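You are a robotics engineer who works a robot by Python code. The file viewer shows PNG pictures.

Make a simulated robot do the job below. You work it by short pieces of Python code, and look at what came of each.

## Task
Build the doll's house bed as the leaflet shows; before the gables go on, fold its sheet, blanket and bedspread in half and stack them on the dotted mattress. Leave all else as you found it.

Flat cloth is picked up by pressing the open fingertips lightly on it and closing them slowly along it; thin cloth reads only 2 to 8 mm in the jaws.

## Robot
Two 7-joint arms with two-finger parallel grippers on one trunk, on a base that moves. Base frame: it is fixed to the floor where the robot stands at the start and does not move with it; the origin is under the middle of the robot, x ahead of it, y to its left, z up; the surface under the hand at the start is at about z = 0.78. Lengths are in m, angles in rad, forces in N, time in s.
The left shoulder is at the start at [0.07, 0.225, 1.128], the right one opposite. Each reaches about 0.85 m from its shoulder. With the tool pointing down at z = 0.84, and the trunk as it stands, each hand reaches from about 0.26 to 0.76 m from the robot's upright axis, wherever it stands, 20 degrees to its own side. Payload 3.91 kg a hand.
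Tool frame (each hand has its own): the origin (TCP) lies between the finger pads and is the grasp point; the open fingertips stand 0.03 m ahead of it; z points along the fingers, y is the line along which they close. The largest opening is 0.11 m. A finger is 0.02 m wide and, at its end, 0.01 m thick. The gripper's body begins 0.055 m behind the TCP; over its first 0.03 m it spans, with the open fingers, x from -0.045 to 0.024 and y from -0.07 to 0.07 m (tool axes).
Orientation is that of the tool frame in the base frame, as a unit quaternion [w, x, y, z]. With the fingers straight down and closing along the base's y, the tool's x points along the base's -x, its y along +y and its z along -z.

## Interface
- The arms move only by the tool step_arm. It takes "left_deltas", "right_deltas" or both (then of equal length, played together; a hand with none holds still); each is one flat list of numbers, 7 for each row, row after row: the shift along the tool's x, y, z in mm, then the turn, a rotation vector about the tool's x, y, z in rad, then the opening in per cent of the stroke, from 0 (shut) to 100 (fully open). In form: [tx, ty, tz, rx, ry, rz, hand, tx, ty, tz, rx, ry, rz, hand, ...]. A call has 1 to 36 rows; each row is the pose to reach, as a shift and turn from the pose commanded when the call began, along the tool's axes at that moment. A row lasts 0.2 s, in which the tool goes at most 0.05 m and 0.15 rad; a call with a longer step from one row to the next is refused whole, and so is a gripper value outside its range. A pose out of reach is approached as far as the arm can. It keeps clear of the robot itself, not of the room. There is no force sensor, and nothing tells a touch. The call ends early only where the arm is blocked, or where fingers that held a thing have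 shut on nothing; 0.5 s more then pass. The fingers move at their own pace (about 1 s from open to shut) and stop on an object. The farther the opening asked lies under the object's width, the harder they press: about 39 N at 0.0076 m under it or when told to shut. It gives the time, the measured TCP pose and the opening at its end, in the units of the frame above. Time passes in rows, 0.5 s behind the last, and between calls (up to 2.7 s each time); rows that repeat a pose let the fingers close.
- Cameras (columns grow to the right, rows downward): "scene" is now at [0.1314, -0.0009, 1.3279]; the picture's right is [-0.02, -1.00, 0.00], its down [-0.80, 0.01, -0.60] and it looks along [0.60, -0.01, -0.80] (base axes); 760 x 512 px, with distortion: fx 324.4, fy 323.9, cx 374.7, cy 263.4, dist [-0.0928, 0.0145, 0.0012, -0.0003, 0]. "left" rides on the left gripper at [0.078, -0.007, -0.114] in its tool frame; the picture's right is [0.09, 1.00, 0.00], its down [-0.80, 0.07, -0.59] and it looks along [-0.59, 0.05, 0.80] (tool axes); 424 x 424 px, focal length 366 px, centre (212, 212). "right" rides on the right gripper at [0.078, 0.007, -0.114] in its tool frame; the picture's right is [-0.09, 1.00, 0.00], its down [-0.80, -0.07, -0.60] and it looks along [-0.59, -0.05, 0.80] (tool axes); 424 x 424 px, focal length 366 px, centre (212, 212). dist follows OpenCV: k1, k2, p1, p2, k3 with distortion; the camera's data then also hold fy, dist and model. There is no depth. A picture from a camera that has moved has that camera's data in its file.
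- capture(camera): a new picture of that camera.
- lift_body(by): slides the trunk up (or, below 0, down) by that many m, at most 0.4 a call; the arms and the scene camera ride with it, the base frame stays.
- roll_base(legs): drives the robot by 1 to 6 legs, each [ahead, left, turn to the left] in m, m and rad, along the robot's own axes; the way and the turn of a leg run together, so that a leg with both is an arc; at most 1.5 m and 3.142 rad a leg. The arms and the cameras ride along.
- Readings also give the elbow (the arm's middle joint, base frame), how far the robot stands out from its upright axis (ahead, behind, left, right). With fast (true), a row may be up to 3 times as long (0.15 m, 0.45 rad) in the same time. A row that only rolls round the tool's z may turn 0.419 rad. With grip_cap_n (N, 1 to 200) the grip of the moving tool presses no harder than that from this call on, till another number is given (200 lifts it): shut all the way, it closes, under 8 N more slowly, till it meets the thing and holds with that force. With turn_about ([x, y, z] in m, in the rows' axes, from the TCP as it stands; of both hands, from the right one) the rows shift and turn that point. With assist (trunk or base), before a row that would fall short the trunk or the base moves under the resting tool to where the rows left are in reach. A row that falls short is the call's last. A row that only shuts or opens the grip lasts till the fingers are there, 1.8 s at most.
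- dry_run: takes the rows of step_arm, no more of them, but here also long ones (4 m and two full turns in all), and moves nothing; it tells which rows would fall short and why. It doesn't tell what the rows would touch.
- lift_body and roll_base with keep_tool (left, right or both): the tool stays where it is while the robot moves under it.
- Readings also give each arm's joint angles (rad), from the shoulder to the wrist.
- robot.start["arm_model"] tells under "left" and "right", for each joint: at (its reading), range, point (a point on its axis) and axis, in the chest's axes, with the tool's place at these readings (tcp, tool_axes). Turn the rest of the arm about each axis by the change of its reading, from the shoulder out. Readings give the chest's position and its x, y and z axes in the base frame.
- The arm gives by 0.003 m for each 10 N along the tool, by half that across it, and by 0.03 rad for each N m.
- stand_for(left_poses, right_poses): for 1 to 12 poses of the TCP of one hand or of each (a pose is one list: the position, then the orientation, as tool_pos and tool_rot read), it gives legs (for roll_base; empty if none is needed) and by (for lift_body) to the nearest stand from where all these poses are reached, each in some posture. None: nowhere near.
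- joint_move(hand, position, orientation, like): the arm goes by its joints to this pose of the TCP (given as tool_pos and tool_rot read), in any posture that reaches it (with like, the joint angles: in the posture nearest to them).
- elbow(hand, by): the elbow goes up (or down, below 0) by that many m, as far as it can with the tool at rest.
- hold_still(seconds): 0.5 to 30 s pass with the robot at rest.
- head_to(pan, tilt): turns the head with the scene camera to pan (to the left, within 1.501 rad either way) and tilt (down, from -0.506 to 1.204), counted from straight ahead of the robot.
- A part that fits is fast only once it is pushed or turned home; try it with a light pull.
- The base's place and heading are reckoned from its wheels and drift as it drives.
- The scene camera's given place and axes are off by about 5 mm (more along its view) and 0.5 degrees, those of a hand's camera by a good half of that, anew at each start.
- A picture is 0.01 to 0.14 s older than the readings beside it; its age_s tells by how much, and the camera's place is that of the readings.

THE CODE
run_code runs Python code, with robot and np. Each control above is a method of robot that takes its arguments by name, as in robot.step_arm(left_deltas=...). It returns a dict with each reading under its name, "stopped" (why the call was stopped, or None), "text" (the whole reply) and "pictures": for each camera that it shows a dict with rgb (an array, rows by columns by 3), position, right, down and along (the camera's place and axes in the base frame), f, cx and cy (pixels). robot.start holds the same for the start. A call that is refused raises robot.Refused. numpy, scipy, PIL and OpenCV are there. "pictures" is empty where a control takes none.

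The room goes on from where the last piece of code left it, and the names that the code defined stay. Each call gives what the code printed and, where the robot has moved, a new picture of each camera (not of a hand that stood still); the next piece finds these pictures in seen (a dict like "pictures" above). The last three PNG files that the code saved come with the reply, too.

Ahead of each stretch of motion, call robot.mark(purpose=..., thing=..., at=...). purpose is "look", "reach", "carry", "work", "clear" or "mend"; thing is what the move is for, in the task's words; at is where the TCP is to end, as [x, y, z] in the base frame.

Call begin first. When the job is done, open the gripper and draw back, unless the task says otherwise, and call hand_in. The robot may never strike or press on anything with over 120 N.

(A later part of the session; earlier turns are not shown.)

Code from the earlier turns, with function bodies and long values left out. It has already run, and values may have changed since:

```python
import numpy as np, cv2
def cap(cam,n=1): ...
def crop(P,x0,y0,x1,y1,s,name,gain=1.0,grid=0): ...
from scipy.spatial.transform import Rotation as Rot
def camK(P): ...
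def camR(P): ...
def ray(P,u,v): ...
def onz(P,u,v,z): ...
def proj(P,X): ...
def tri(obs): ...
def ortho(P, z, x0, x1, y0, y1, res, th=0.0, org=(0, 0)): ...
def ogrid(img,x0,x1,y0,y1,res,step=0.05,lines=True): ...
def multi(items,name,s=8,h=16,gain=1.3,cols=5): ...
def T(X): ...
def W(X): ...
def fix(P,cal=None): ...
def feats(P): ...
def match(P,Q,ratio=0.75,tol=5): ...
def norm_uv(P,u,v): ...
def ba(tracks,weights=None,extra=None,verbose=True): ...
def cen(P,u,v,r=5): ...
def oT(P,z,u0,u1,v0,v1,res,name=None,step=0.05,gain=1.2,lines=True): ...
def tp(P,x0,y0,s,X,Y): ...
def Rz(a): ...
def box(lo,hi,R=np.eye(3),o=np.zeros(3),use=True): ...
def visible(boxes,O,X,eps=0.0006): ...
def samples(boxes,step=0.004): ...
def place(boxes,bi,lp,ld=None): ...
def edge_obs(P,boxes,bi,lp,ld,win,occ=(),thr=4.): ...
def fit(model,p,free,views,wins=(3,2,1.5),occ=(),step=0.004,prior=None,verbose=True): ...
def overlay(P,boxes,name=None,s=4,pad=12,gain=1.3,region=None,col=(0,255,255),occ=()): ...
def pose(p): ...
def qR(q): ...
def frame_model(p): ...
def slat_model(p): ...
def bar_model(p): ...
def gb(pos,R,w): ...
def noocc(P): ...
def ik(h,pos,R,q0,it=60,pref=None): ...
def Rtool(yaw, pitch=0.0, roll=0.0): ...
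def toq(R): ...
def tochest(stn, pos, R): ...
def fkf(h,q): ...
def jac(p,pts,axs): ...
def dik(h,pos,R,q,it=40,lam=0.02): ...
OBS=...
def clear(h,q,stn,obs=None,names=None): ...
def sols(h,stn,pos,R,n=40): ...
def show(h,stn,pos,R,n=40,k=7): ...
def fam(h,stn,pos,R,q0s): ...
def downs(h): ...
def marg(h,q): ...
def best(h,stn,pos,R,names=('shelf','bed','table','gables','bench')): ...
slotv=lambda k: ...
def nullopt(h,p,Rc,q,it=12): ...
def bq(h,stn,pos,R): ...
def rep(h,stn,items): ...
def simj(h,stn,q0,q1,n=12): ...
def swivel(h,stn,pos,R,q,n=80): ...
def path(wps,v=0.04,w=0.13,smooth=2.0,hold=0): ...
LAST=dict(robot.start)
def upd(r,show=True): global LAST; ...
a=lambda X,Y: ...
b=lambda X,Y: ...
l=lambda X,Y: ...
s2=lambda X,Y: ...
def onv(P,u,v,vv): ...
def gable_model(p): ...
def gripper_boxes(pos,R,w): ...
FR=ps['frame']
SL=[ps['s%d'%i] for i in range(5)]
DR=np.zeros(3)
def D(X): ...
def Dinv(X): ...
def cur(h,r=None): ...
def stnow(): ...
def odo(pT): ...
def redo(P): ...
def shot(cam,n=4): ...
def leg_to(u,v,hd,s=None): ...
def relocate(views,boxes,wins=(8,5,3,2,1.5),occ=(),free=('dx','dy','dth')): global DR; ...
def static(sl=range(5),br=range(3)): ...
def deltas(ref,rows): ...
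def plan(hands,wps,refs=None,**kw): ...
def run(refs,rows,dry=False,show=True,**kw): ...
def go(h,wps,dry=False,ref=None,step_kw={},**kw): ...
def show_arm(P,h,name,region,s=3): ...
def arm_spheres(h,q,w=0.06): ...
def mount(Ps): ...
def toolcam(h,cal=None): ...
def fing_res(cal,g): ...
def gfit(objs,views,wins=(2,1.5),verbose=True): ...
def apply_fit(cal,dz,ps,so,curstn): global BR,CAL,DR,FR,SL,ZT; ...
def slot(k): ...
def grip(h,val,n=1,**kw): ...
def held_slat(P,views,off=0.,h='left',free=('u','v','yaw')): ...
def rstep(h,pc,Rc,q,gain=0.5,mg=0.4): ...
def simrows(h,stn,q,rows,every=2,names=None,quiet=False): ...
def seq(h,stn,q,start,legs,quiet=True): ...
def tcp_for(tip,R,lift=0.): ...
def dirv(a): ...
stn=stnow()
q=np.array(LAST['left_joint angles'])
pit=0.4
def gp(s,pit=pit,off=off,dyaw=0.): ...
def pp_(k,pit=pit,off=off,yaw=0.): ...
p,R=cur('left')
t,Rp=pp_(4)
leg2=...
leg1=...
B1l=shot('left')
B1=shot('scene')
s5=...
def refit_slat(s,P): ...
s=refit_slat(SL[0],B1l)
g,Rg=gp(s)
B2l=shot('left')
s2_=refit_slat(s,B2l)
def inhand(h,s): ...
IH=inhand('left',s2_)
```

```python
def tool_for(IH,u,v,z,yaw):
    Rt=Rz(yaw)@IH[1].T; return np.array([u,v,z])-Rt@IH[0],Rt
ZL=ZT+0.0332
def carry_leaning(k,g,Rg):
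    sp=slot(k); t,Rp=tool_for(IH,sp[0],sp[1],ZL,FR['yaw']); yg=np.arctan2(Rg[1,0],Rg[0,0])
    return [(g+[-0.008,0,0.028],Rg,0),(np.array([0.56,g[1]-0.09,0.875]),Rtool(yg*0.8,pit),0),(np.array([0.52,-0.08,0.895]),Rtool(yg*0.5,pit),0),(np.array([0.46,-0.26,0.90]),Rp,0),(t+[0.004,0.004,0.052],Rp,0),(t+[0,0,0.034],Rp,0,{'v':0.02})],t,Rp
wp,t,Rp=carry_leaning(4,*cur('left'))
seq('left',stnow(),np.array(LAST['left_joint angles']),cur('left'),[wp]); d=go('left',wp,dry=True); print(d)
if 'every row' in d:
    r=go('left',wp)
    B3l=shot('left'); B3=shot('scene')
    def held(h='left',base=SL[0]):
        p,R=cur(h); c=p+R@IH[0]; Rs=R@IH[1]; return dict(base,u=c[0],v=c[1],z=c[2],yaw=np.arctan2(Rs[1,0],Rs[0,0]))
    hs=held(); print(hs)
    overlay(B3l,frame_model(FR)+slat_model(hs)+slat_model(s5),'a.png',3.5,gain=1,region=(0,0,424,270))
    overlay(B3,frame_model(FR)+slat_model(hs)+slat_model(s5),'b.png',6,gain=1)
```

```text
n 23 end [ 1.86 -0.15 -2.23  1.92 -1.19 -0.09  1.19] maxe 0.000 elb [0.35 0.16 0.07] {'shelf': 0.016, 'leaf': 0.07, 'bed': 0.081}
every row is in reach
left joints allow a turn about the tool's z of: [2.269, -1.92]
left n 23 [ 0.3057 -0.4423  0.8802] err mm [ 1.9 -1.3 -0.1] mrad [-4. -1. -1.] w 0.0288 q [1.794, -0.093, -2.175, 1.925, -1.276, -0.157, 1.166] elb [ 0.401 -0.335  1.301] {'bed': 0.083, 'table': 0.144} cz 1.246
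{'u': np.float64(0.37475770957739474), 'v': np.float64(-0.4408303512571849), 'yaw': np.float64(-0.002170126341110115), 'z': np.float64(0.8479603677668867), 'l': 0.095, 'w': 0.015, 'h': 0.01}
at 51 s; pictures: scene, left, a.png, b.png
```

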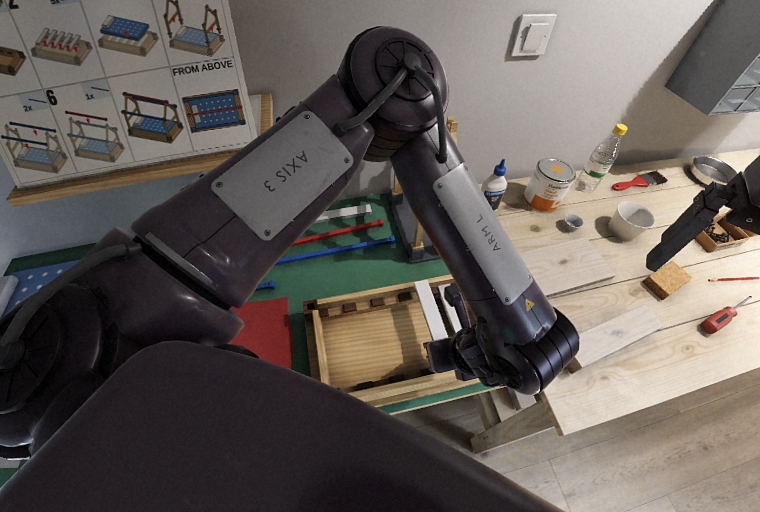

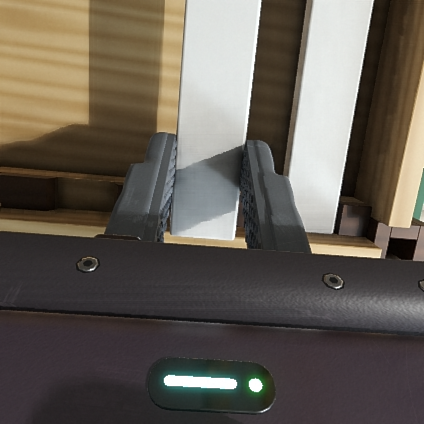

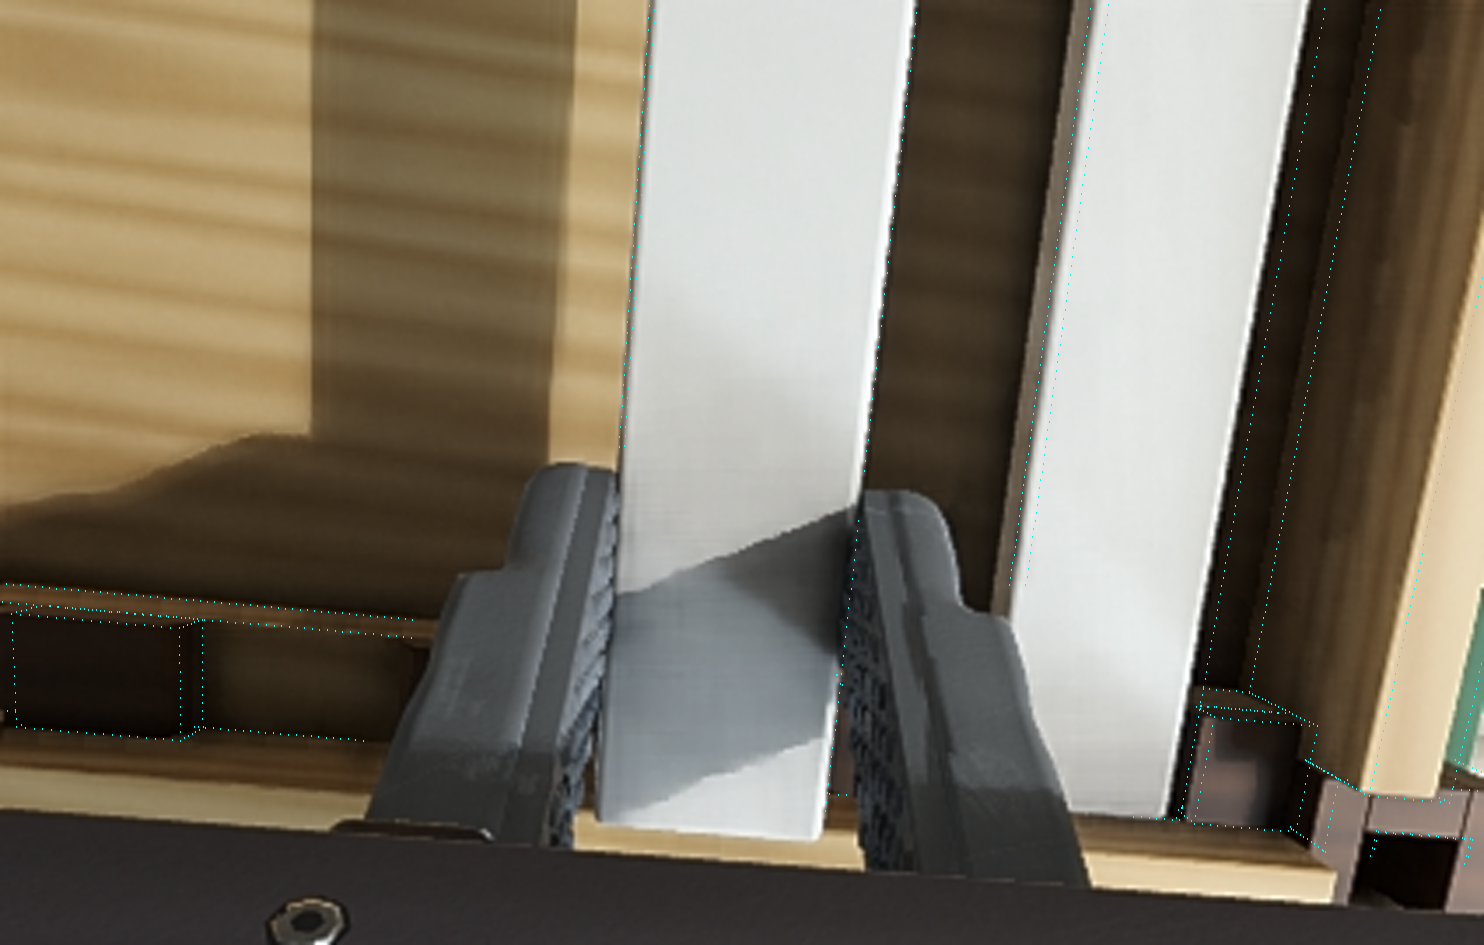

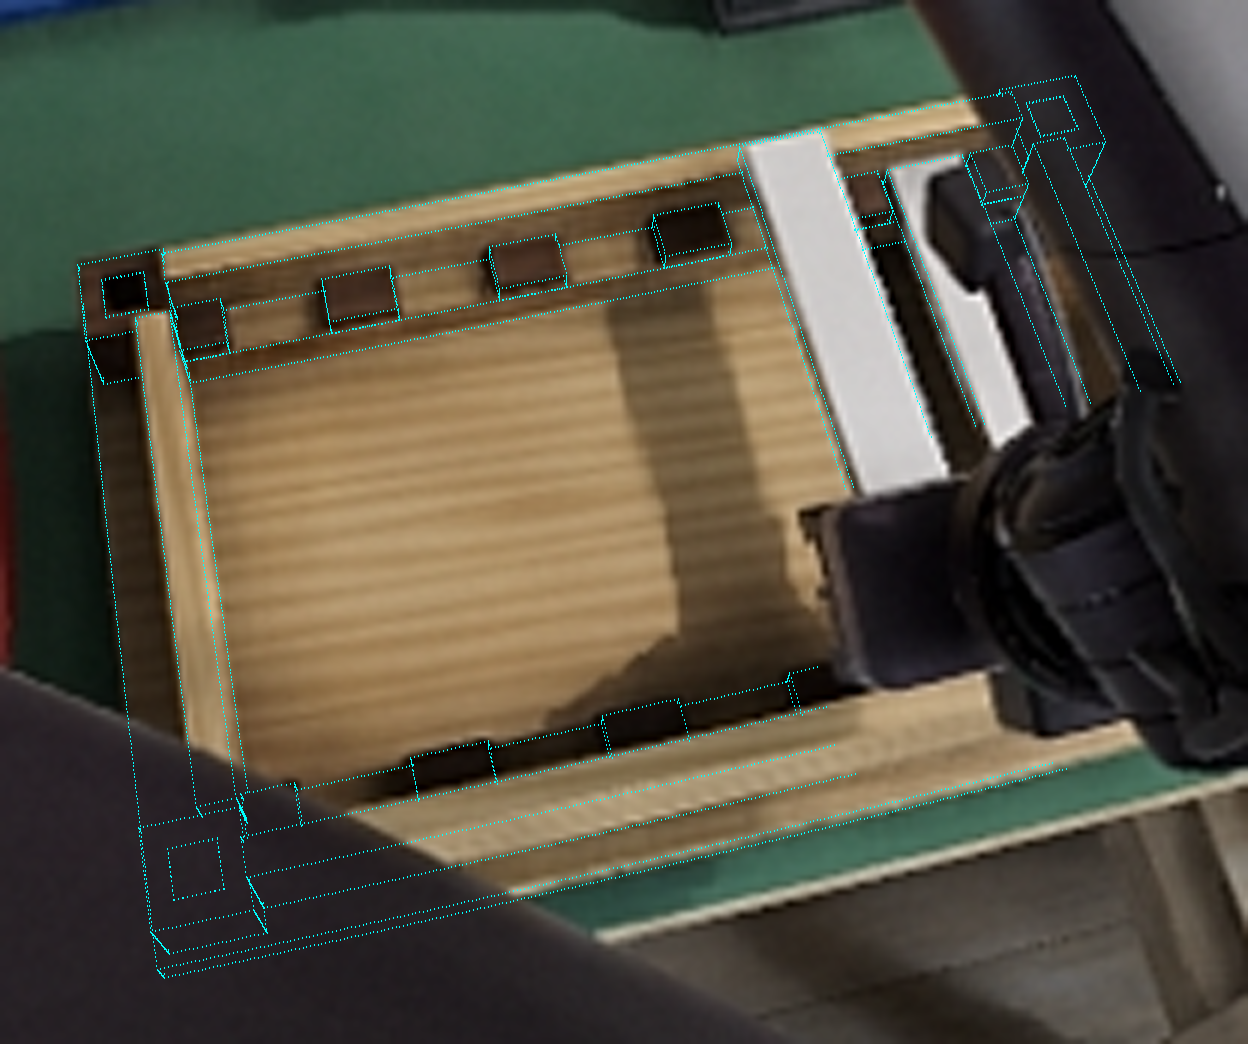

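```python
def own_occ(pos,R,w,h):
    # as seen from the hand's own camera
    pos=np.array(pos); out=[box([-0.046,-0.059,-0.104],[0.0235,0.059,-0.0535],R,pos,False)]
    for s in (-1,1):
        out.append(box([-0.0115,s*(w/2-0.0003),-0.07],[0.0115,s*(w/2+0.0125),0.0315],R,pos,False))
        out.append(box([-0.012,s*(w/2-0.0003),-0.07],[0.012,s*(w/2+0.017),0.004],R,pos,False))
    return out
def bodyrow(cam,u): return 230+u/424*29 if cam=='left' else 266-u/424*28
def redo(P):
    o=P['odo']; Q=dict(P); R=Rz(DR[2])
    Q['raw']={'position':D(o['position']),'right':R@o['right'],'down':R@o['down'],'along':R@o['along']}
    Q['tool']={h:(D(p),R@Rr,w) for h,(p,Rr,w) in P['tool_odo'].items()}
    Q['occ']=sum([(own_occ(*Q['tool'][h],h)[1:] if h==P['cam'] else gripper_boxes(*Q['tool'][h])) for h in Q['tool']],[])
    return fix(Q)
_eo=edge_obs
def edge_obs(P,boxes,bi,lp,ld,win,occ=(),thr=4.):
    i,uv,n=_eo(P,boxes,bi,lp,ld,win,occ,thr)
    if P['cam']!='scene' and len(i):
        k=uv[:,1]<bodyrow(P['cam'],uv[:,0])-2; return i[k],uv[k],n[k]
    return i,uv,n
B3l=redo(B3l)
hs2=fit(slat_model,hs,['u','v','yaw'],[B3l],wins=(3,2),step=0.002)
fr=fit(frame_model,FR,['u','v'],[B3l],wins=(5,3,2),step=0.002,occ=slat_model(hs2)+slat_model(s5))
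print('rel hand cam',hs2['u']-fr['u'],hs2['v']-(fr['v']-FR['pitch']))
for uv in ((20,220.5),(100,227),(320,243),(375,247.3)): print('rail',T(onz(B3l,*uv,ZT+0.060)))
for uv in ((175,234.7),(230,239.3)): print('end',T(onz(B3l,*uv,hs['z']+0.01)))
hs3=fit(slat_model,hs,['u','v','yaw'],[B3],wins=(2,1.5),step=0.002); fr3=fit(frame_model,FR,['u','v'],[B3],wins=(2,1.5),occ=slat_model(hs3)+slat_model(s5))
overlay(B3l,frame_model(fr)+slat_model(hs2)+slat_model(s5),'a.png',3.5,gain=1.2,region=(0,100,424,270))
```

```text
{'u': 0.375, 'v': -0.4406, 'yaw': -0.0005} n [56] med 0.16
{'u': 0.3729, 'v': -0.3757} n [165] med 0.38
rel hand cam 0.0021574428371345933 -0.0030068357502807674
rail [ 0.276  -0.351   0.8408]
rail [ 0.2759 -0.39    0.8408]
rail [ 0.2767 -0.5018  0.8408]
rail [ 0.2767 -0.5307  0.8408]
end [ 0.2805 -0.4283  0.858 ]
end [ 0.2804 -0.4536  0.858 ]
{'u': 0.3757, 'v': -0.4428, 'yaw': -0.0058} n [81] med 0.17
{'u': 0.3739, 'v': -0.3772} n [495] med 0.26
at 51 s; pictures: a.png
```

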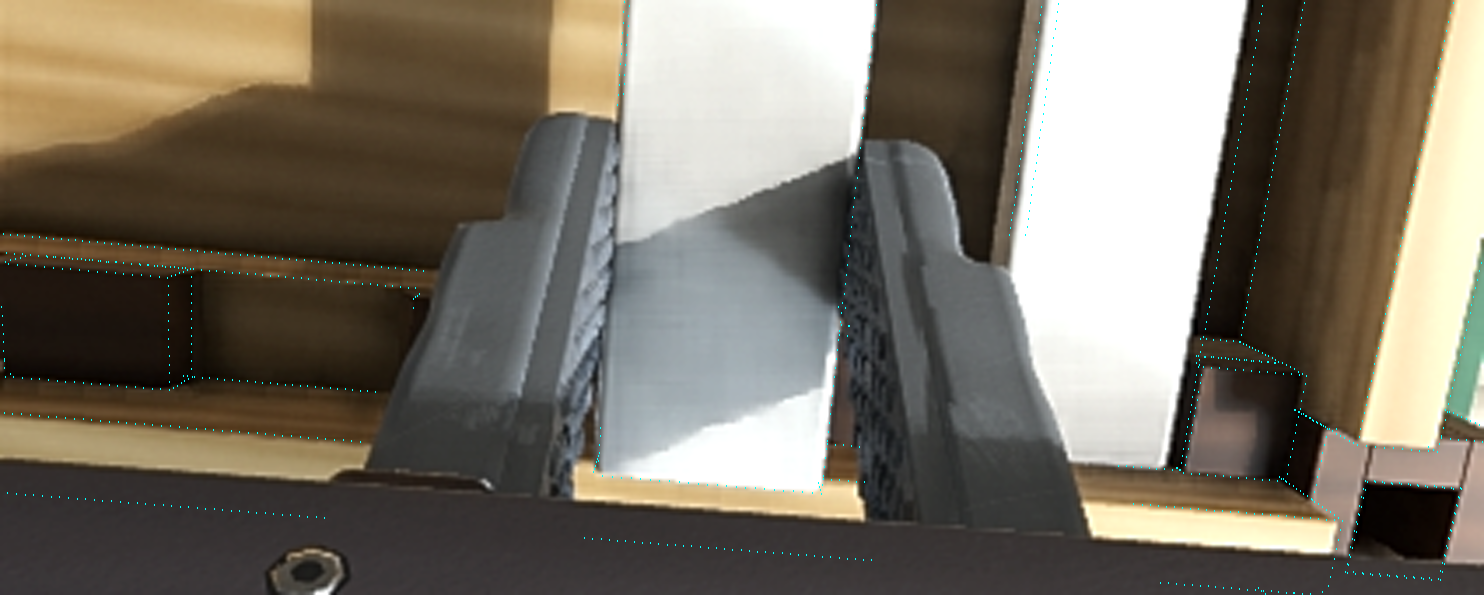

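```python
def insert(h,du,dv,dyaw=0.,drop=None):
    p,R=cur(h); hs=held(h); zrail=ZT+0.060
    c=np.array([hs['u'],hs['v'],hs['z']])
    t,Rt=tool_for(IH,c[0]+du,c[1]+dv,zrail+0.0025,hs['yaw']+dyaw)
    go(h,[(t,Rt,0,{'t':1})],smooth=1)
    e=held(h); print('at rail: err mm',round((e['u']-c[0]-du)*1000,1),round((e['v']-c[1]-dv)*1000,1))
    t2=t+[0,0,ZL-zrail-0.0025]
    return go(h,[(t+[0,0,-0.008],Rt,0,{'v':0.005}),(t2,Rt,0,{'v':0.01})],smooth=1)
r=insert('left',-0.002,0.0033)
B4l=shot('left'); B4=shot('scene'); hs=held(); print(hs)
overlay(B4,frame_model(FR)+slat_model(hs)+slat_model(s5),'b.png',8,gain=1,region=(380,260,520,390))
```

```text
left joints allow a turn about the tool's z of: [2.269, -1.745]
left n 2 [ 0.3037 -0.4386  0.8752] err mm [-0.1  0.5 -0.4] mrad [ 8. -2.  0.] w 0.0288 q [1.78, -0.101, -2.182, 1.922, -1.279, -0.159, 1.173] elb [ 0.4   -0.337  1.297] {'bed': 0.078, 'table': 0.139} cz 1.246
at rail: err mm 0.0 0.8
left joints allow a turn about the tool's z of: [1.92, -1.92]
left n 5 [ 0.304  -0.44    0.8474] err mm [ 0.2 -0.9  1.1] mrad [-0. -1. -1.] w 0.0288 q [1.716, -0.126, -2.234, 1.862, -1.241, -0.213, 1.157] elb [ 0.396 -0.343  1.277] {'bed': 0.051, 'table': 0.112} cz 1.2461
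{'u': np.float64(0.3730318118692101), 'v': np.float64(-0.43852706029800975), 'yaw': np.float64(-0.0033378636697416995), 'z': np.float64(0.8151995426032226), 'l': 0.095, 'w': 0.015, 'h': 0.01}
at 53 s; pictures: scene, left, b.png
```

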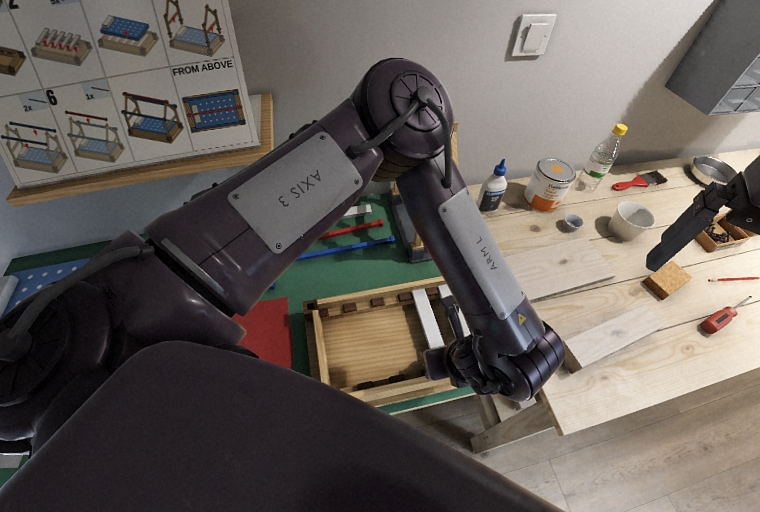

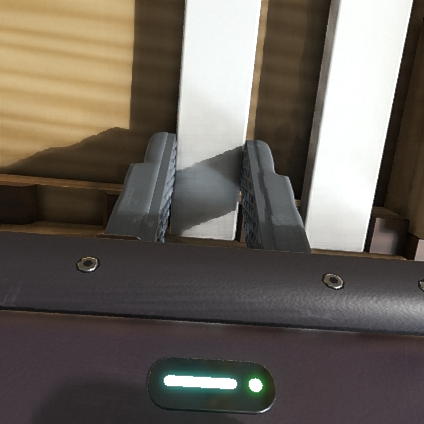

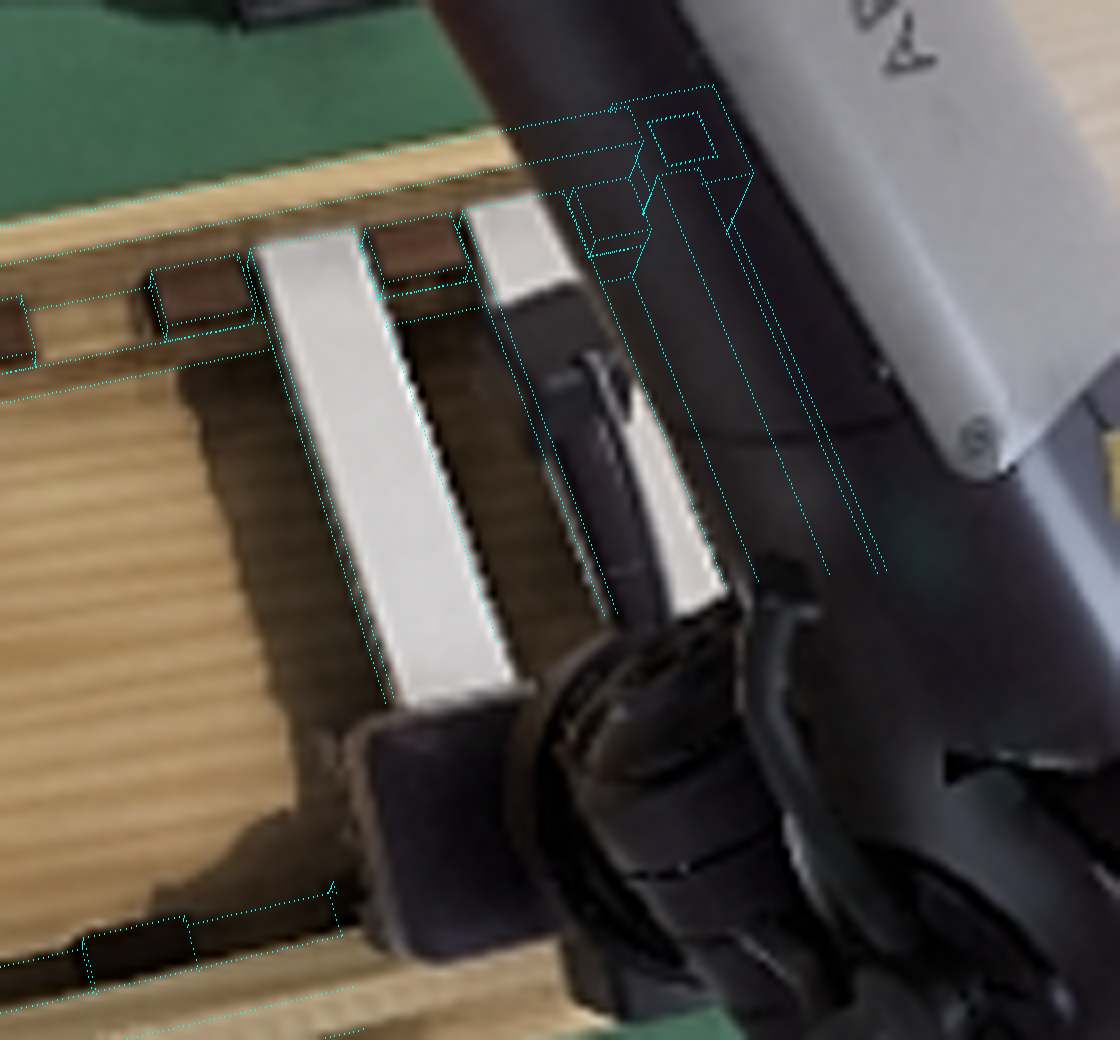

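```python
robot.mark(purpose="clear", thing="slat", at=odo(cur('left')[0]+[0,0,0.05]))
r=grip('left',37)
p,R=cur('left'); g,Rg=gp(SL[1])
leg1=[(p+[0,0,0.045],R,40),(np.array([0.46,-0.26,0.90]),Rg,46),(np.array([0.53,-0.06,0.885]),Rg,46),(g+[-0.06,-0.03,0.055],Rg,46),(g+[-0.014,0.0,0.028],Rg,46)]
seq('left',stnow(),np.array(LAST['left_joint angles']),cur('left'),[leg1]); d=go('left',leg1,dry=True); print(d)
if 'every row' in d:
    robot.mark(purpose="reach", thing="slat", at=odo(g))
    r=go('left',leg1)
    C1l=shot('left'); C1=shot('scene')
    s=refit_slat(SL[1],C1l); print(SL[1])
    overlay(C1l,slat_model(s),'a.png',3,gain=1,region=(0,0,424,270))
    s4=fit(slat_model,dict(s5,v=-0.4393),['u','v','yaw','z'],[C1,shot('right')],occ=frame_model(FR))
```

```text
left w 0.0408 [ 0.3034 -0.4393  0.8466]
  n 20 end [ 1.54  2.15 -2.12  1.76 -0.62 -0.21 -1.3 ] maxe 0.000 elb [-0.08  0.48 -0.01] {'shelf': 0.05, 'bed': 0.058, 'leaf': 0.083}
every row is in reach
left joints allow a turn about the tool's z of: [1.92, -4.712]
left n 20 [0.6126 0.1025 0.837 ] err mm [-1.9  1.1 -4.2] mrad [-9.  4.  3.] w 0.0496 q [1.545, 2.164, -2.128, 1.768, -0.613, -0.206, -1.297] elb [0.283 0.191 1.238] {'shelf': 0.054, 'table': 0.101} cz 1.2444
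{'u': 0.6983, 'v': 0.1034, 'yaw': 0.0054} n [65] med 0.24
{'u': np.float64(0.6981370534266411), 'v': np.float64(0.10137022956165863), 'yaw': np.float64(-0.0007568037678163365), 'z': np.float64(0.7808225069590854), 'l': 0.095, 'w': 0.015, 'h': 0.01}
{'u': 0.374, 'v': -0.4403, 'yaw': -0.0014, 'z': 0.8138} n [99, 17] med 0.11
at 59 s; pictures: scene, left, a.png
```

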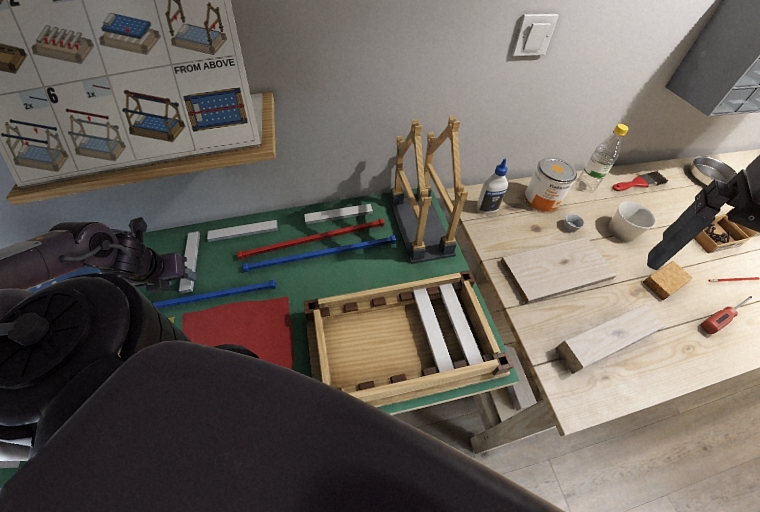

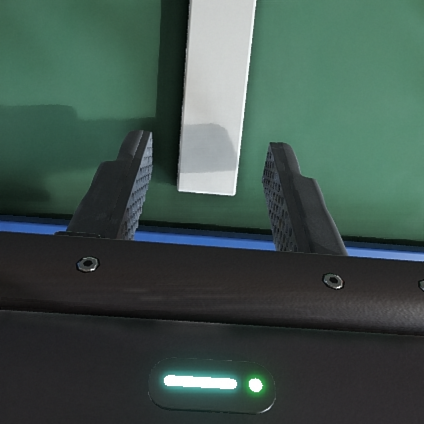

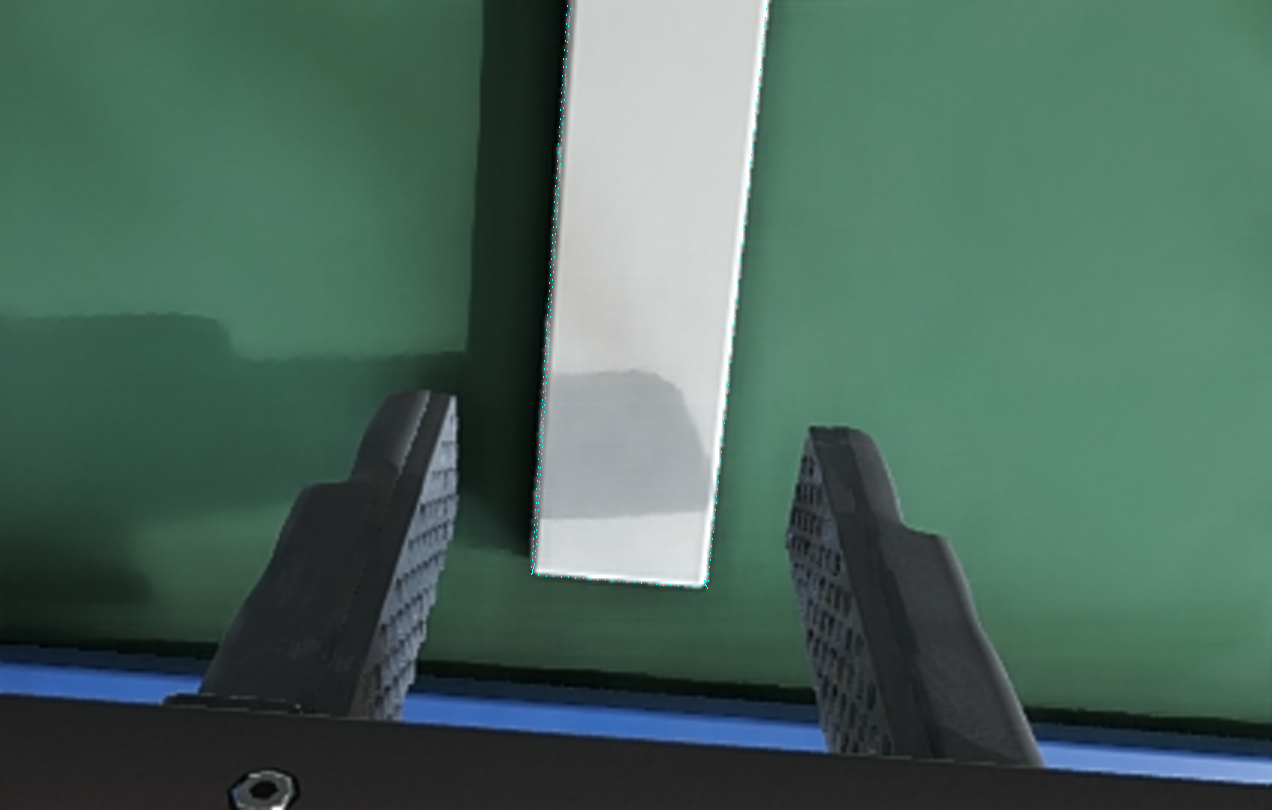

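```python
RC={}
def refpose(h):
    p,R=cur(h)
    if h in RC:
        d=Rot.from_matrix(RC[h]@R.T).as_rotvec()
        if np.linalg.norm(d)<0.025: R=Rot.from_rotvec(d*0.7).as_matrix()@R
    return p,R
_run=run
def run(refs,rows,dry=False,show=True,**kw):
    r=_run(refs,rows,dry,show,**kw)
    if not dry:
        for h in rows:
            if r.get('stopped') or 'reach' in r['text']: RC.pop(h,None)
            else: RC[h]=rows[h][-1][1]
    return r
def go(h,wps,dry=False,ref=None,step_kw={},**kw):
    hands=[h] if isinstance(h,str) else list(h)
    refs,rows=plan(hands,wps,ref or {k:refpose(k) for k in hands},**kw)
    if dry: return run(refs,rows,True)
    return run(refs,rows,**step_kw)
g,Rg=gp(s)
r=go('left',[(g+[-0.002,0.0,0.012],Rg,46,{'v':0.02}),(g,Rg,46,{'v':0.012})],smooth=1.5)
robot.mark(purpose="carry", thing="slat", at=odo(pp_(3)[0]))
r=grip('left',0)
C2l=shot('left'); s2_=refit_slat(s,C2l); IH=inhand('left',s2_); print(IH[0])
wp,t,Rp=carry_leaning(3,*cur('left')); wp[1]=(np.array([0.56,0.04,0.875]),)+wp[1][1:]
wp[3]=(np.array([0.46,-0.235,0.90]),Rp,0)
seq('left',stnow(),np.array(LAST['left_joint angles']),cur('left'),[wp]); d=go('left',wp,dry=True); print(d)
def check_over(k,h,others):
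    global Hl,Hs
    Hl=shot(h); Hs=shot('scene'); hs=held(h); occ=sum([slat_model(o) for o in others],[])
    print('kin',round(hs['u']-slot(k)[0],4),round(hs['v']-slot(k)[1],4),round(hs['yaw'],4),round(hs['z'],4))
    for P,nm,wins in ((Hl,'a',(5,3,2)),(Hs,'b',(2.5,1.5))):
        a=fit(slat_model,hs,['u','v','yaw'],[P],wins=wins[-2:],step=0.002,verbose=False,prior=dict(u=0.005,v=0.005))
        f=fit(frame_model,FR,['u','v'],[P],wins=wins,step=0.002,occ=slat_model(a)+occ,verbose=False)
        print(P['cam'],'slat-slot',round(a['u']-f['u'],4),round(a['v']-(f['v']+(3-k)*FR['pitch']),4),'yaw',round(a['yaw'],4),'frame',round(f['u'],4),round(f['v'],4))
        overlay(P,frame_model(f)+slat_model(a)+occ,nm+'.png',3.5 if nm=='a' else 6,gain=1.1,region=(0,0,424,270) if nm=='a' else None)
if 'every row' in d:
    r=go('left',wp); check_over(3,'left',[s5,s4])
```

```text
left joints allow a turn about the tool's z of: [1.92, -4.887]
left n 4 [0.6279 0.1028 0.8138] err mm [-0.7 -0.2  0.6] mrad [-2. -7. -4.] w 0.0496 q [1.581, 2.084, -2.22, 1.684, -0.541, -0.197, -1.29] elb [0.305 0.184 1.229] {'shelf': 0.049, 'table': 0.078} cz 1.2426
left w 0.0288 [0.6284 0.1026 0.8131]
{'u': 0.699, 'v': 0.1047, 'yaw': 0.0091} n [46] med 0.18
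[ 0.0523 -0.0014  0.0574]
  n 19 end [ 1.89 -0.11 -2.26  2.14 -1.18 -0.18  1.33] maxe 0.000 elb [0.35 0.18 0.08] {'shelf': 0.046, 'leaf': 0.073, 'bed': 0.081}
every row is in reach
left joints allow a turn about the tool's z of: [2.793, -1.745]
left n 19 [ 0.302  -0.3785  0.8798] err mm [-0.3  0.3 -0.5] mrad [2. 0. 2.] w 0.0288 q [1.822, -0.058, -2.224, 2.145, -1.267, -0.229, 1.326] elb [ 0.409 -0.328  1.309] {'bed': 0.083, 'table': 0.144} cz 1.2461
kin -0.0003 0.0005 0.0011 0.8475
left slat-slot -0.0003 -0.0017 yaw -0.0048 frame 0.3728 -0.3755
scene slat-slot 0.0024 -0.0024 yaw -0.0001 frame 0.374 -0.3772
at 66 s; pictures: scene, left, a.png, b.png
```

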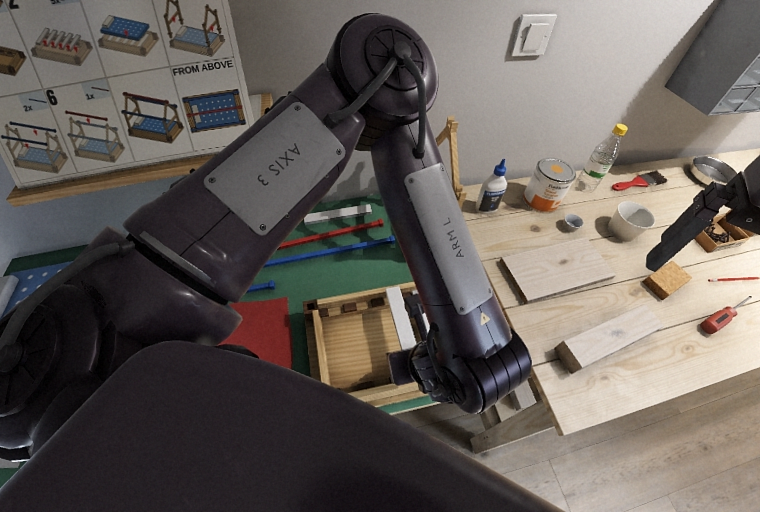

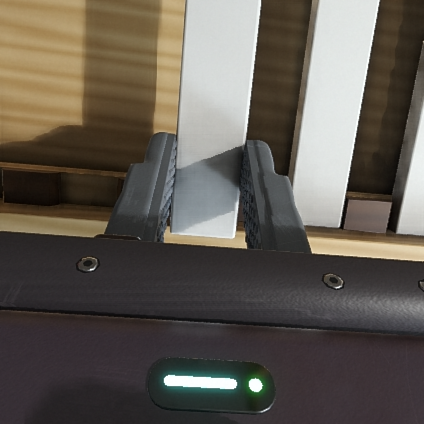

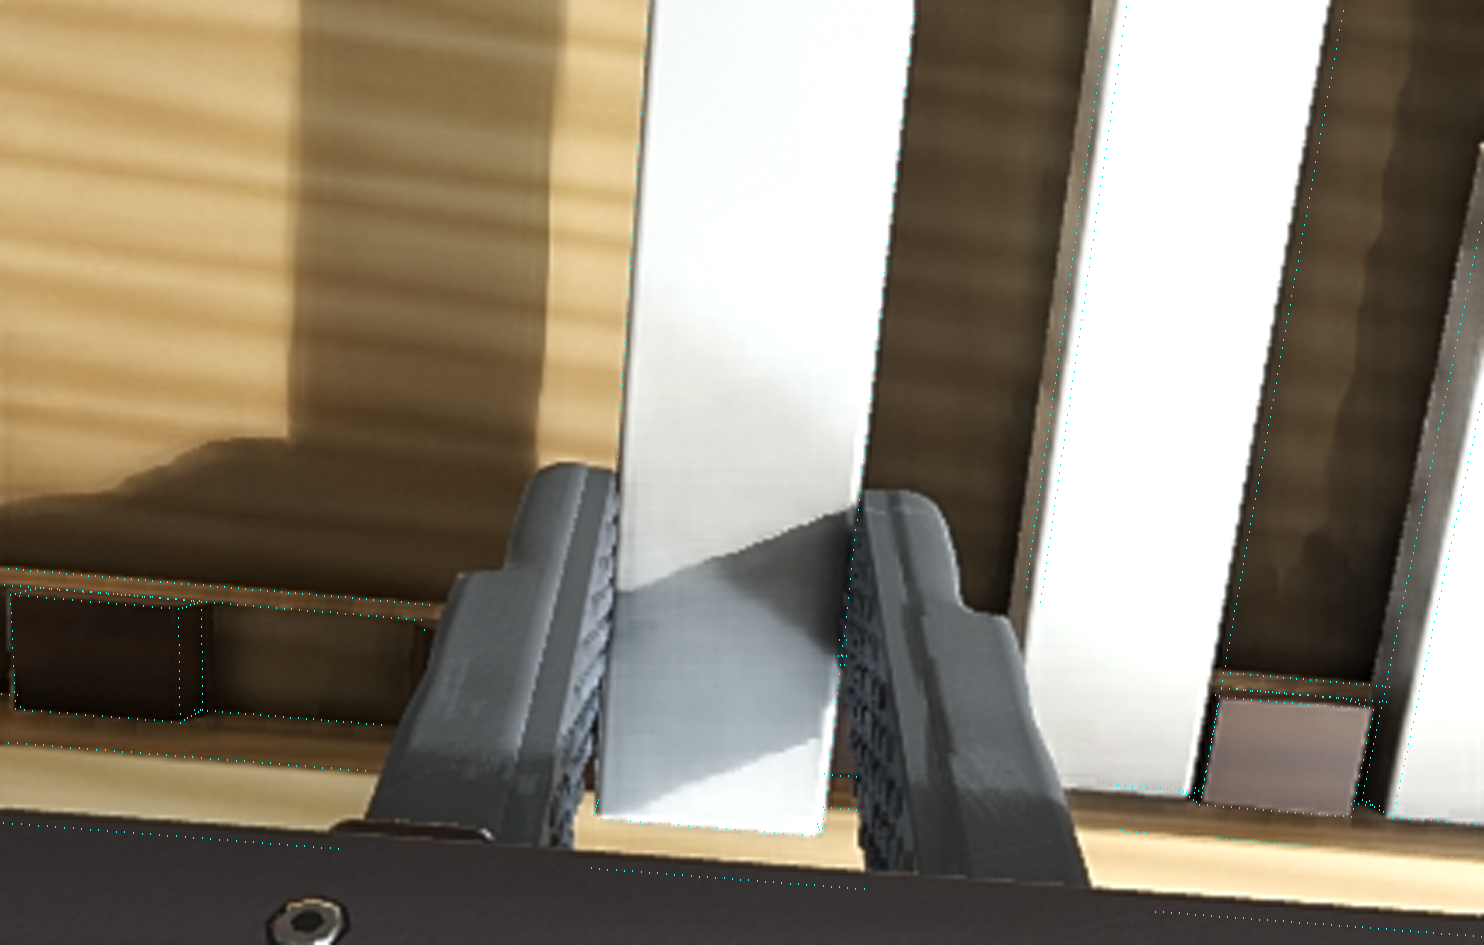

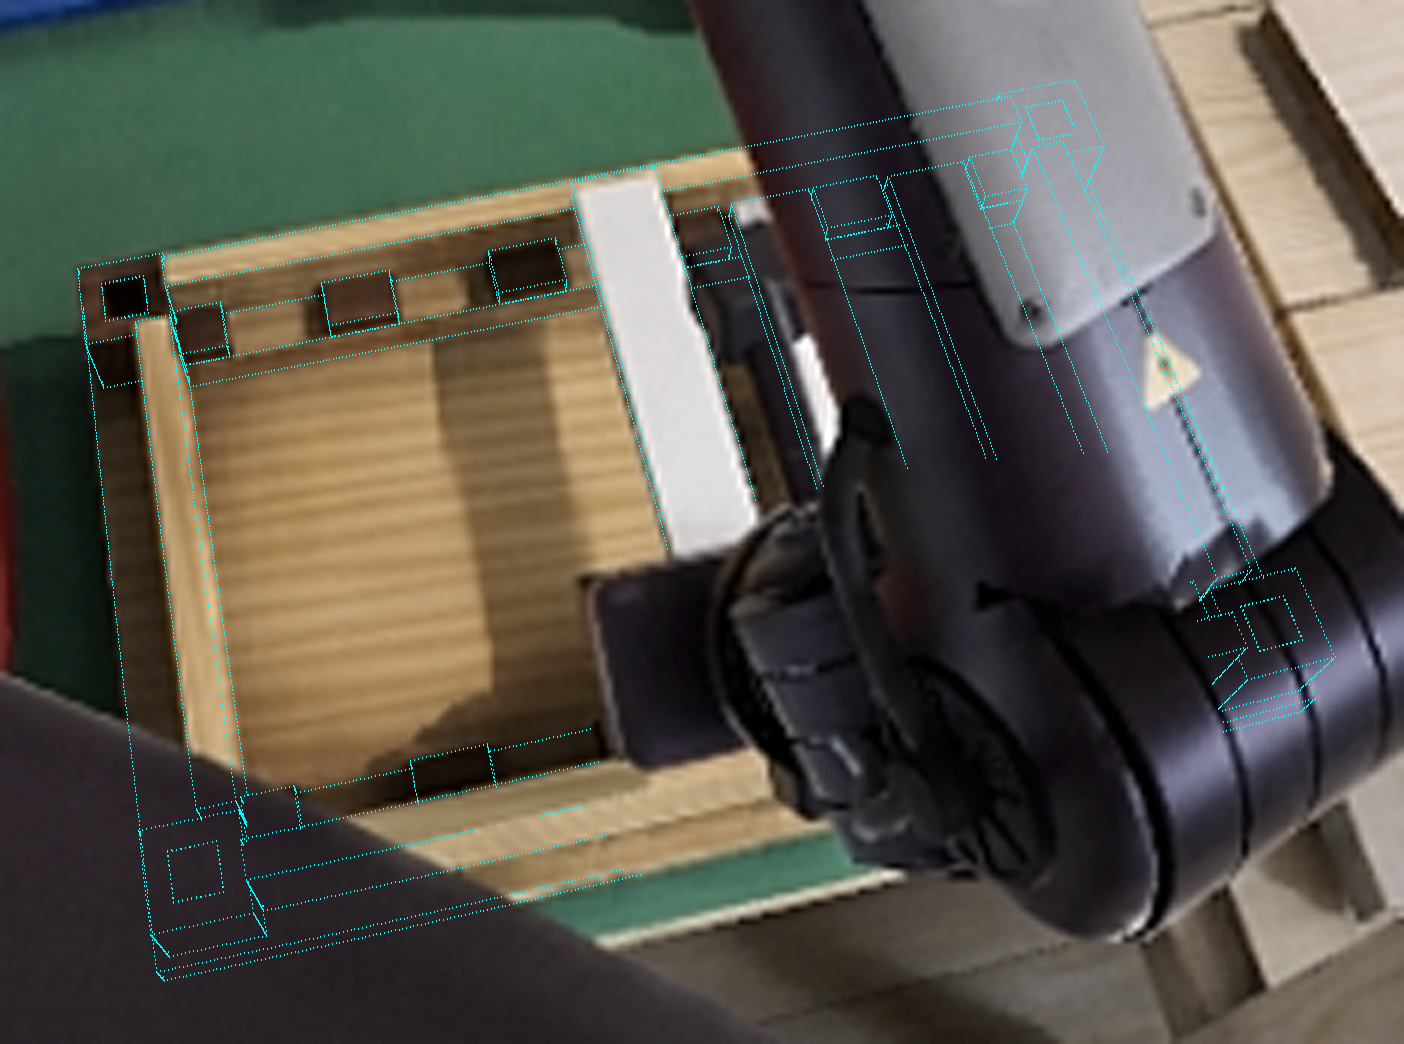

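```python
r=insert('left',0.0,0.002,0.002)
C4l=shot('left'); C4=shot('scene'); hs=held(); print(hs)
overlay(C4,frame_model(FR)+slat_model(hs)+slat_model(s4),'b.png',8,gain=1,region=(350,260,490,390))
```

```text
left joints allow a turn about the tool's z of: [2.618, -1.745]
left n 2 [ 0.3027 -0.376   0.8752] err mm [ 0.7  0.6 -0.4] mrad [ 2.  0. -2.] w 0.0288 q [1.812, -0.059, -2.238, 2.142, -1.262, -0.243, 1.328] elb [ 0.409 -0.328  1.305] {'bed': 0.078, 'table': 0.139} cz 1.2461
at rail: err mm 0.7 0.5
left joints allow a turn about the tool's z of: [2.094, -1.745]
left n 5 [ 0.3014 -0.3769  0.8473] err mm [-0.7 -0.3  1. ] mrad [-1. -2. -2.] w 0.0288 q [1.738, -0.093, -2.293, 2.073, -1.234, -0.297, 1.316] elb [ 0.404 -0.337  1.283] {'bed': 0.05, 'table': 0.111} cz 1.2462
{'u': np.float64(0.37207599071640396), 'v': np.float64(-0.3754426034065963), 'yaw': np.float64(0.0008751376068848786), 'z': np.float64(0.8151555279366078), 'l': 0.095, 'w': 0.015, 'h': 0.01}
at 68 s; pictures: scene, left, b.png
```

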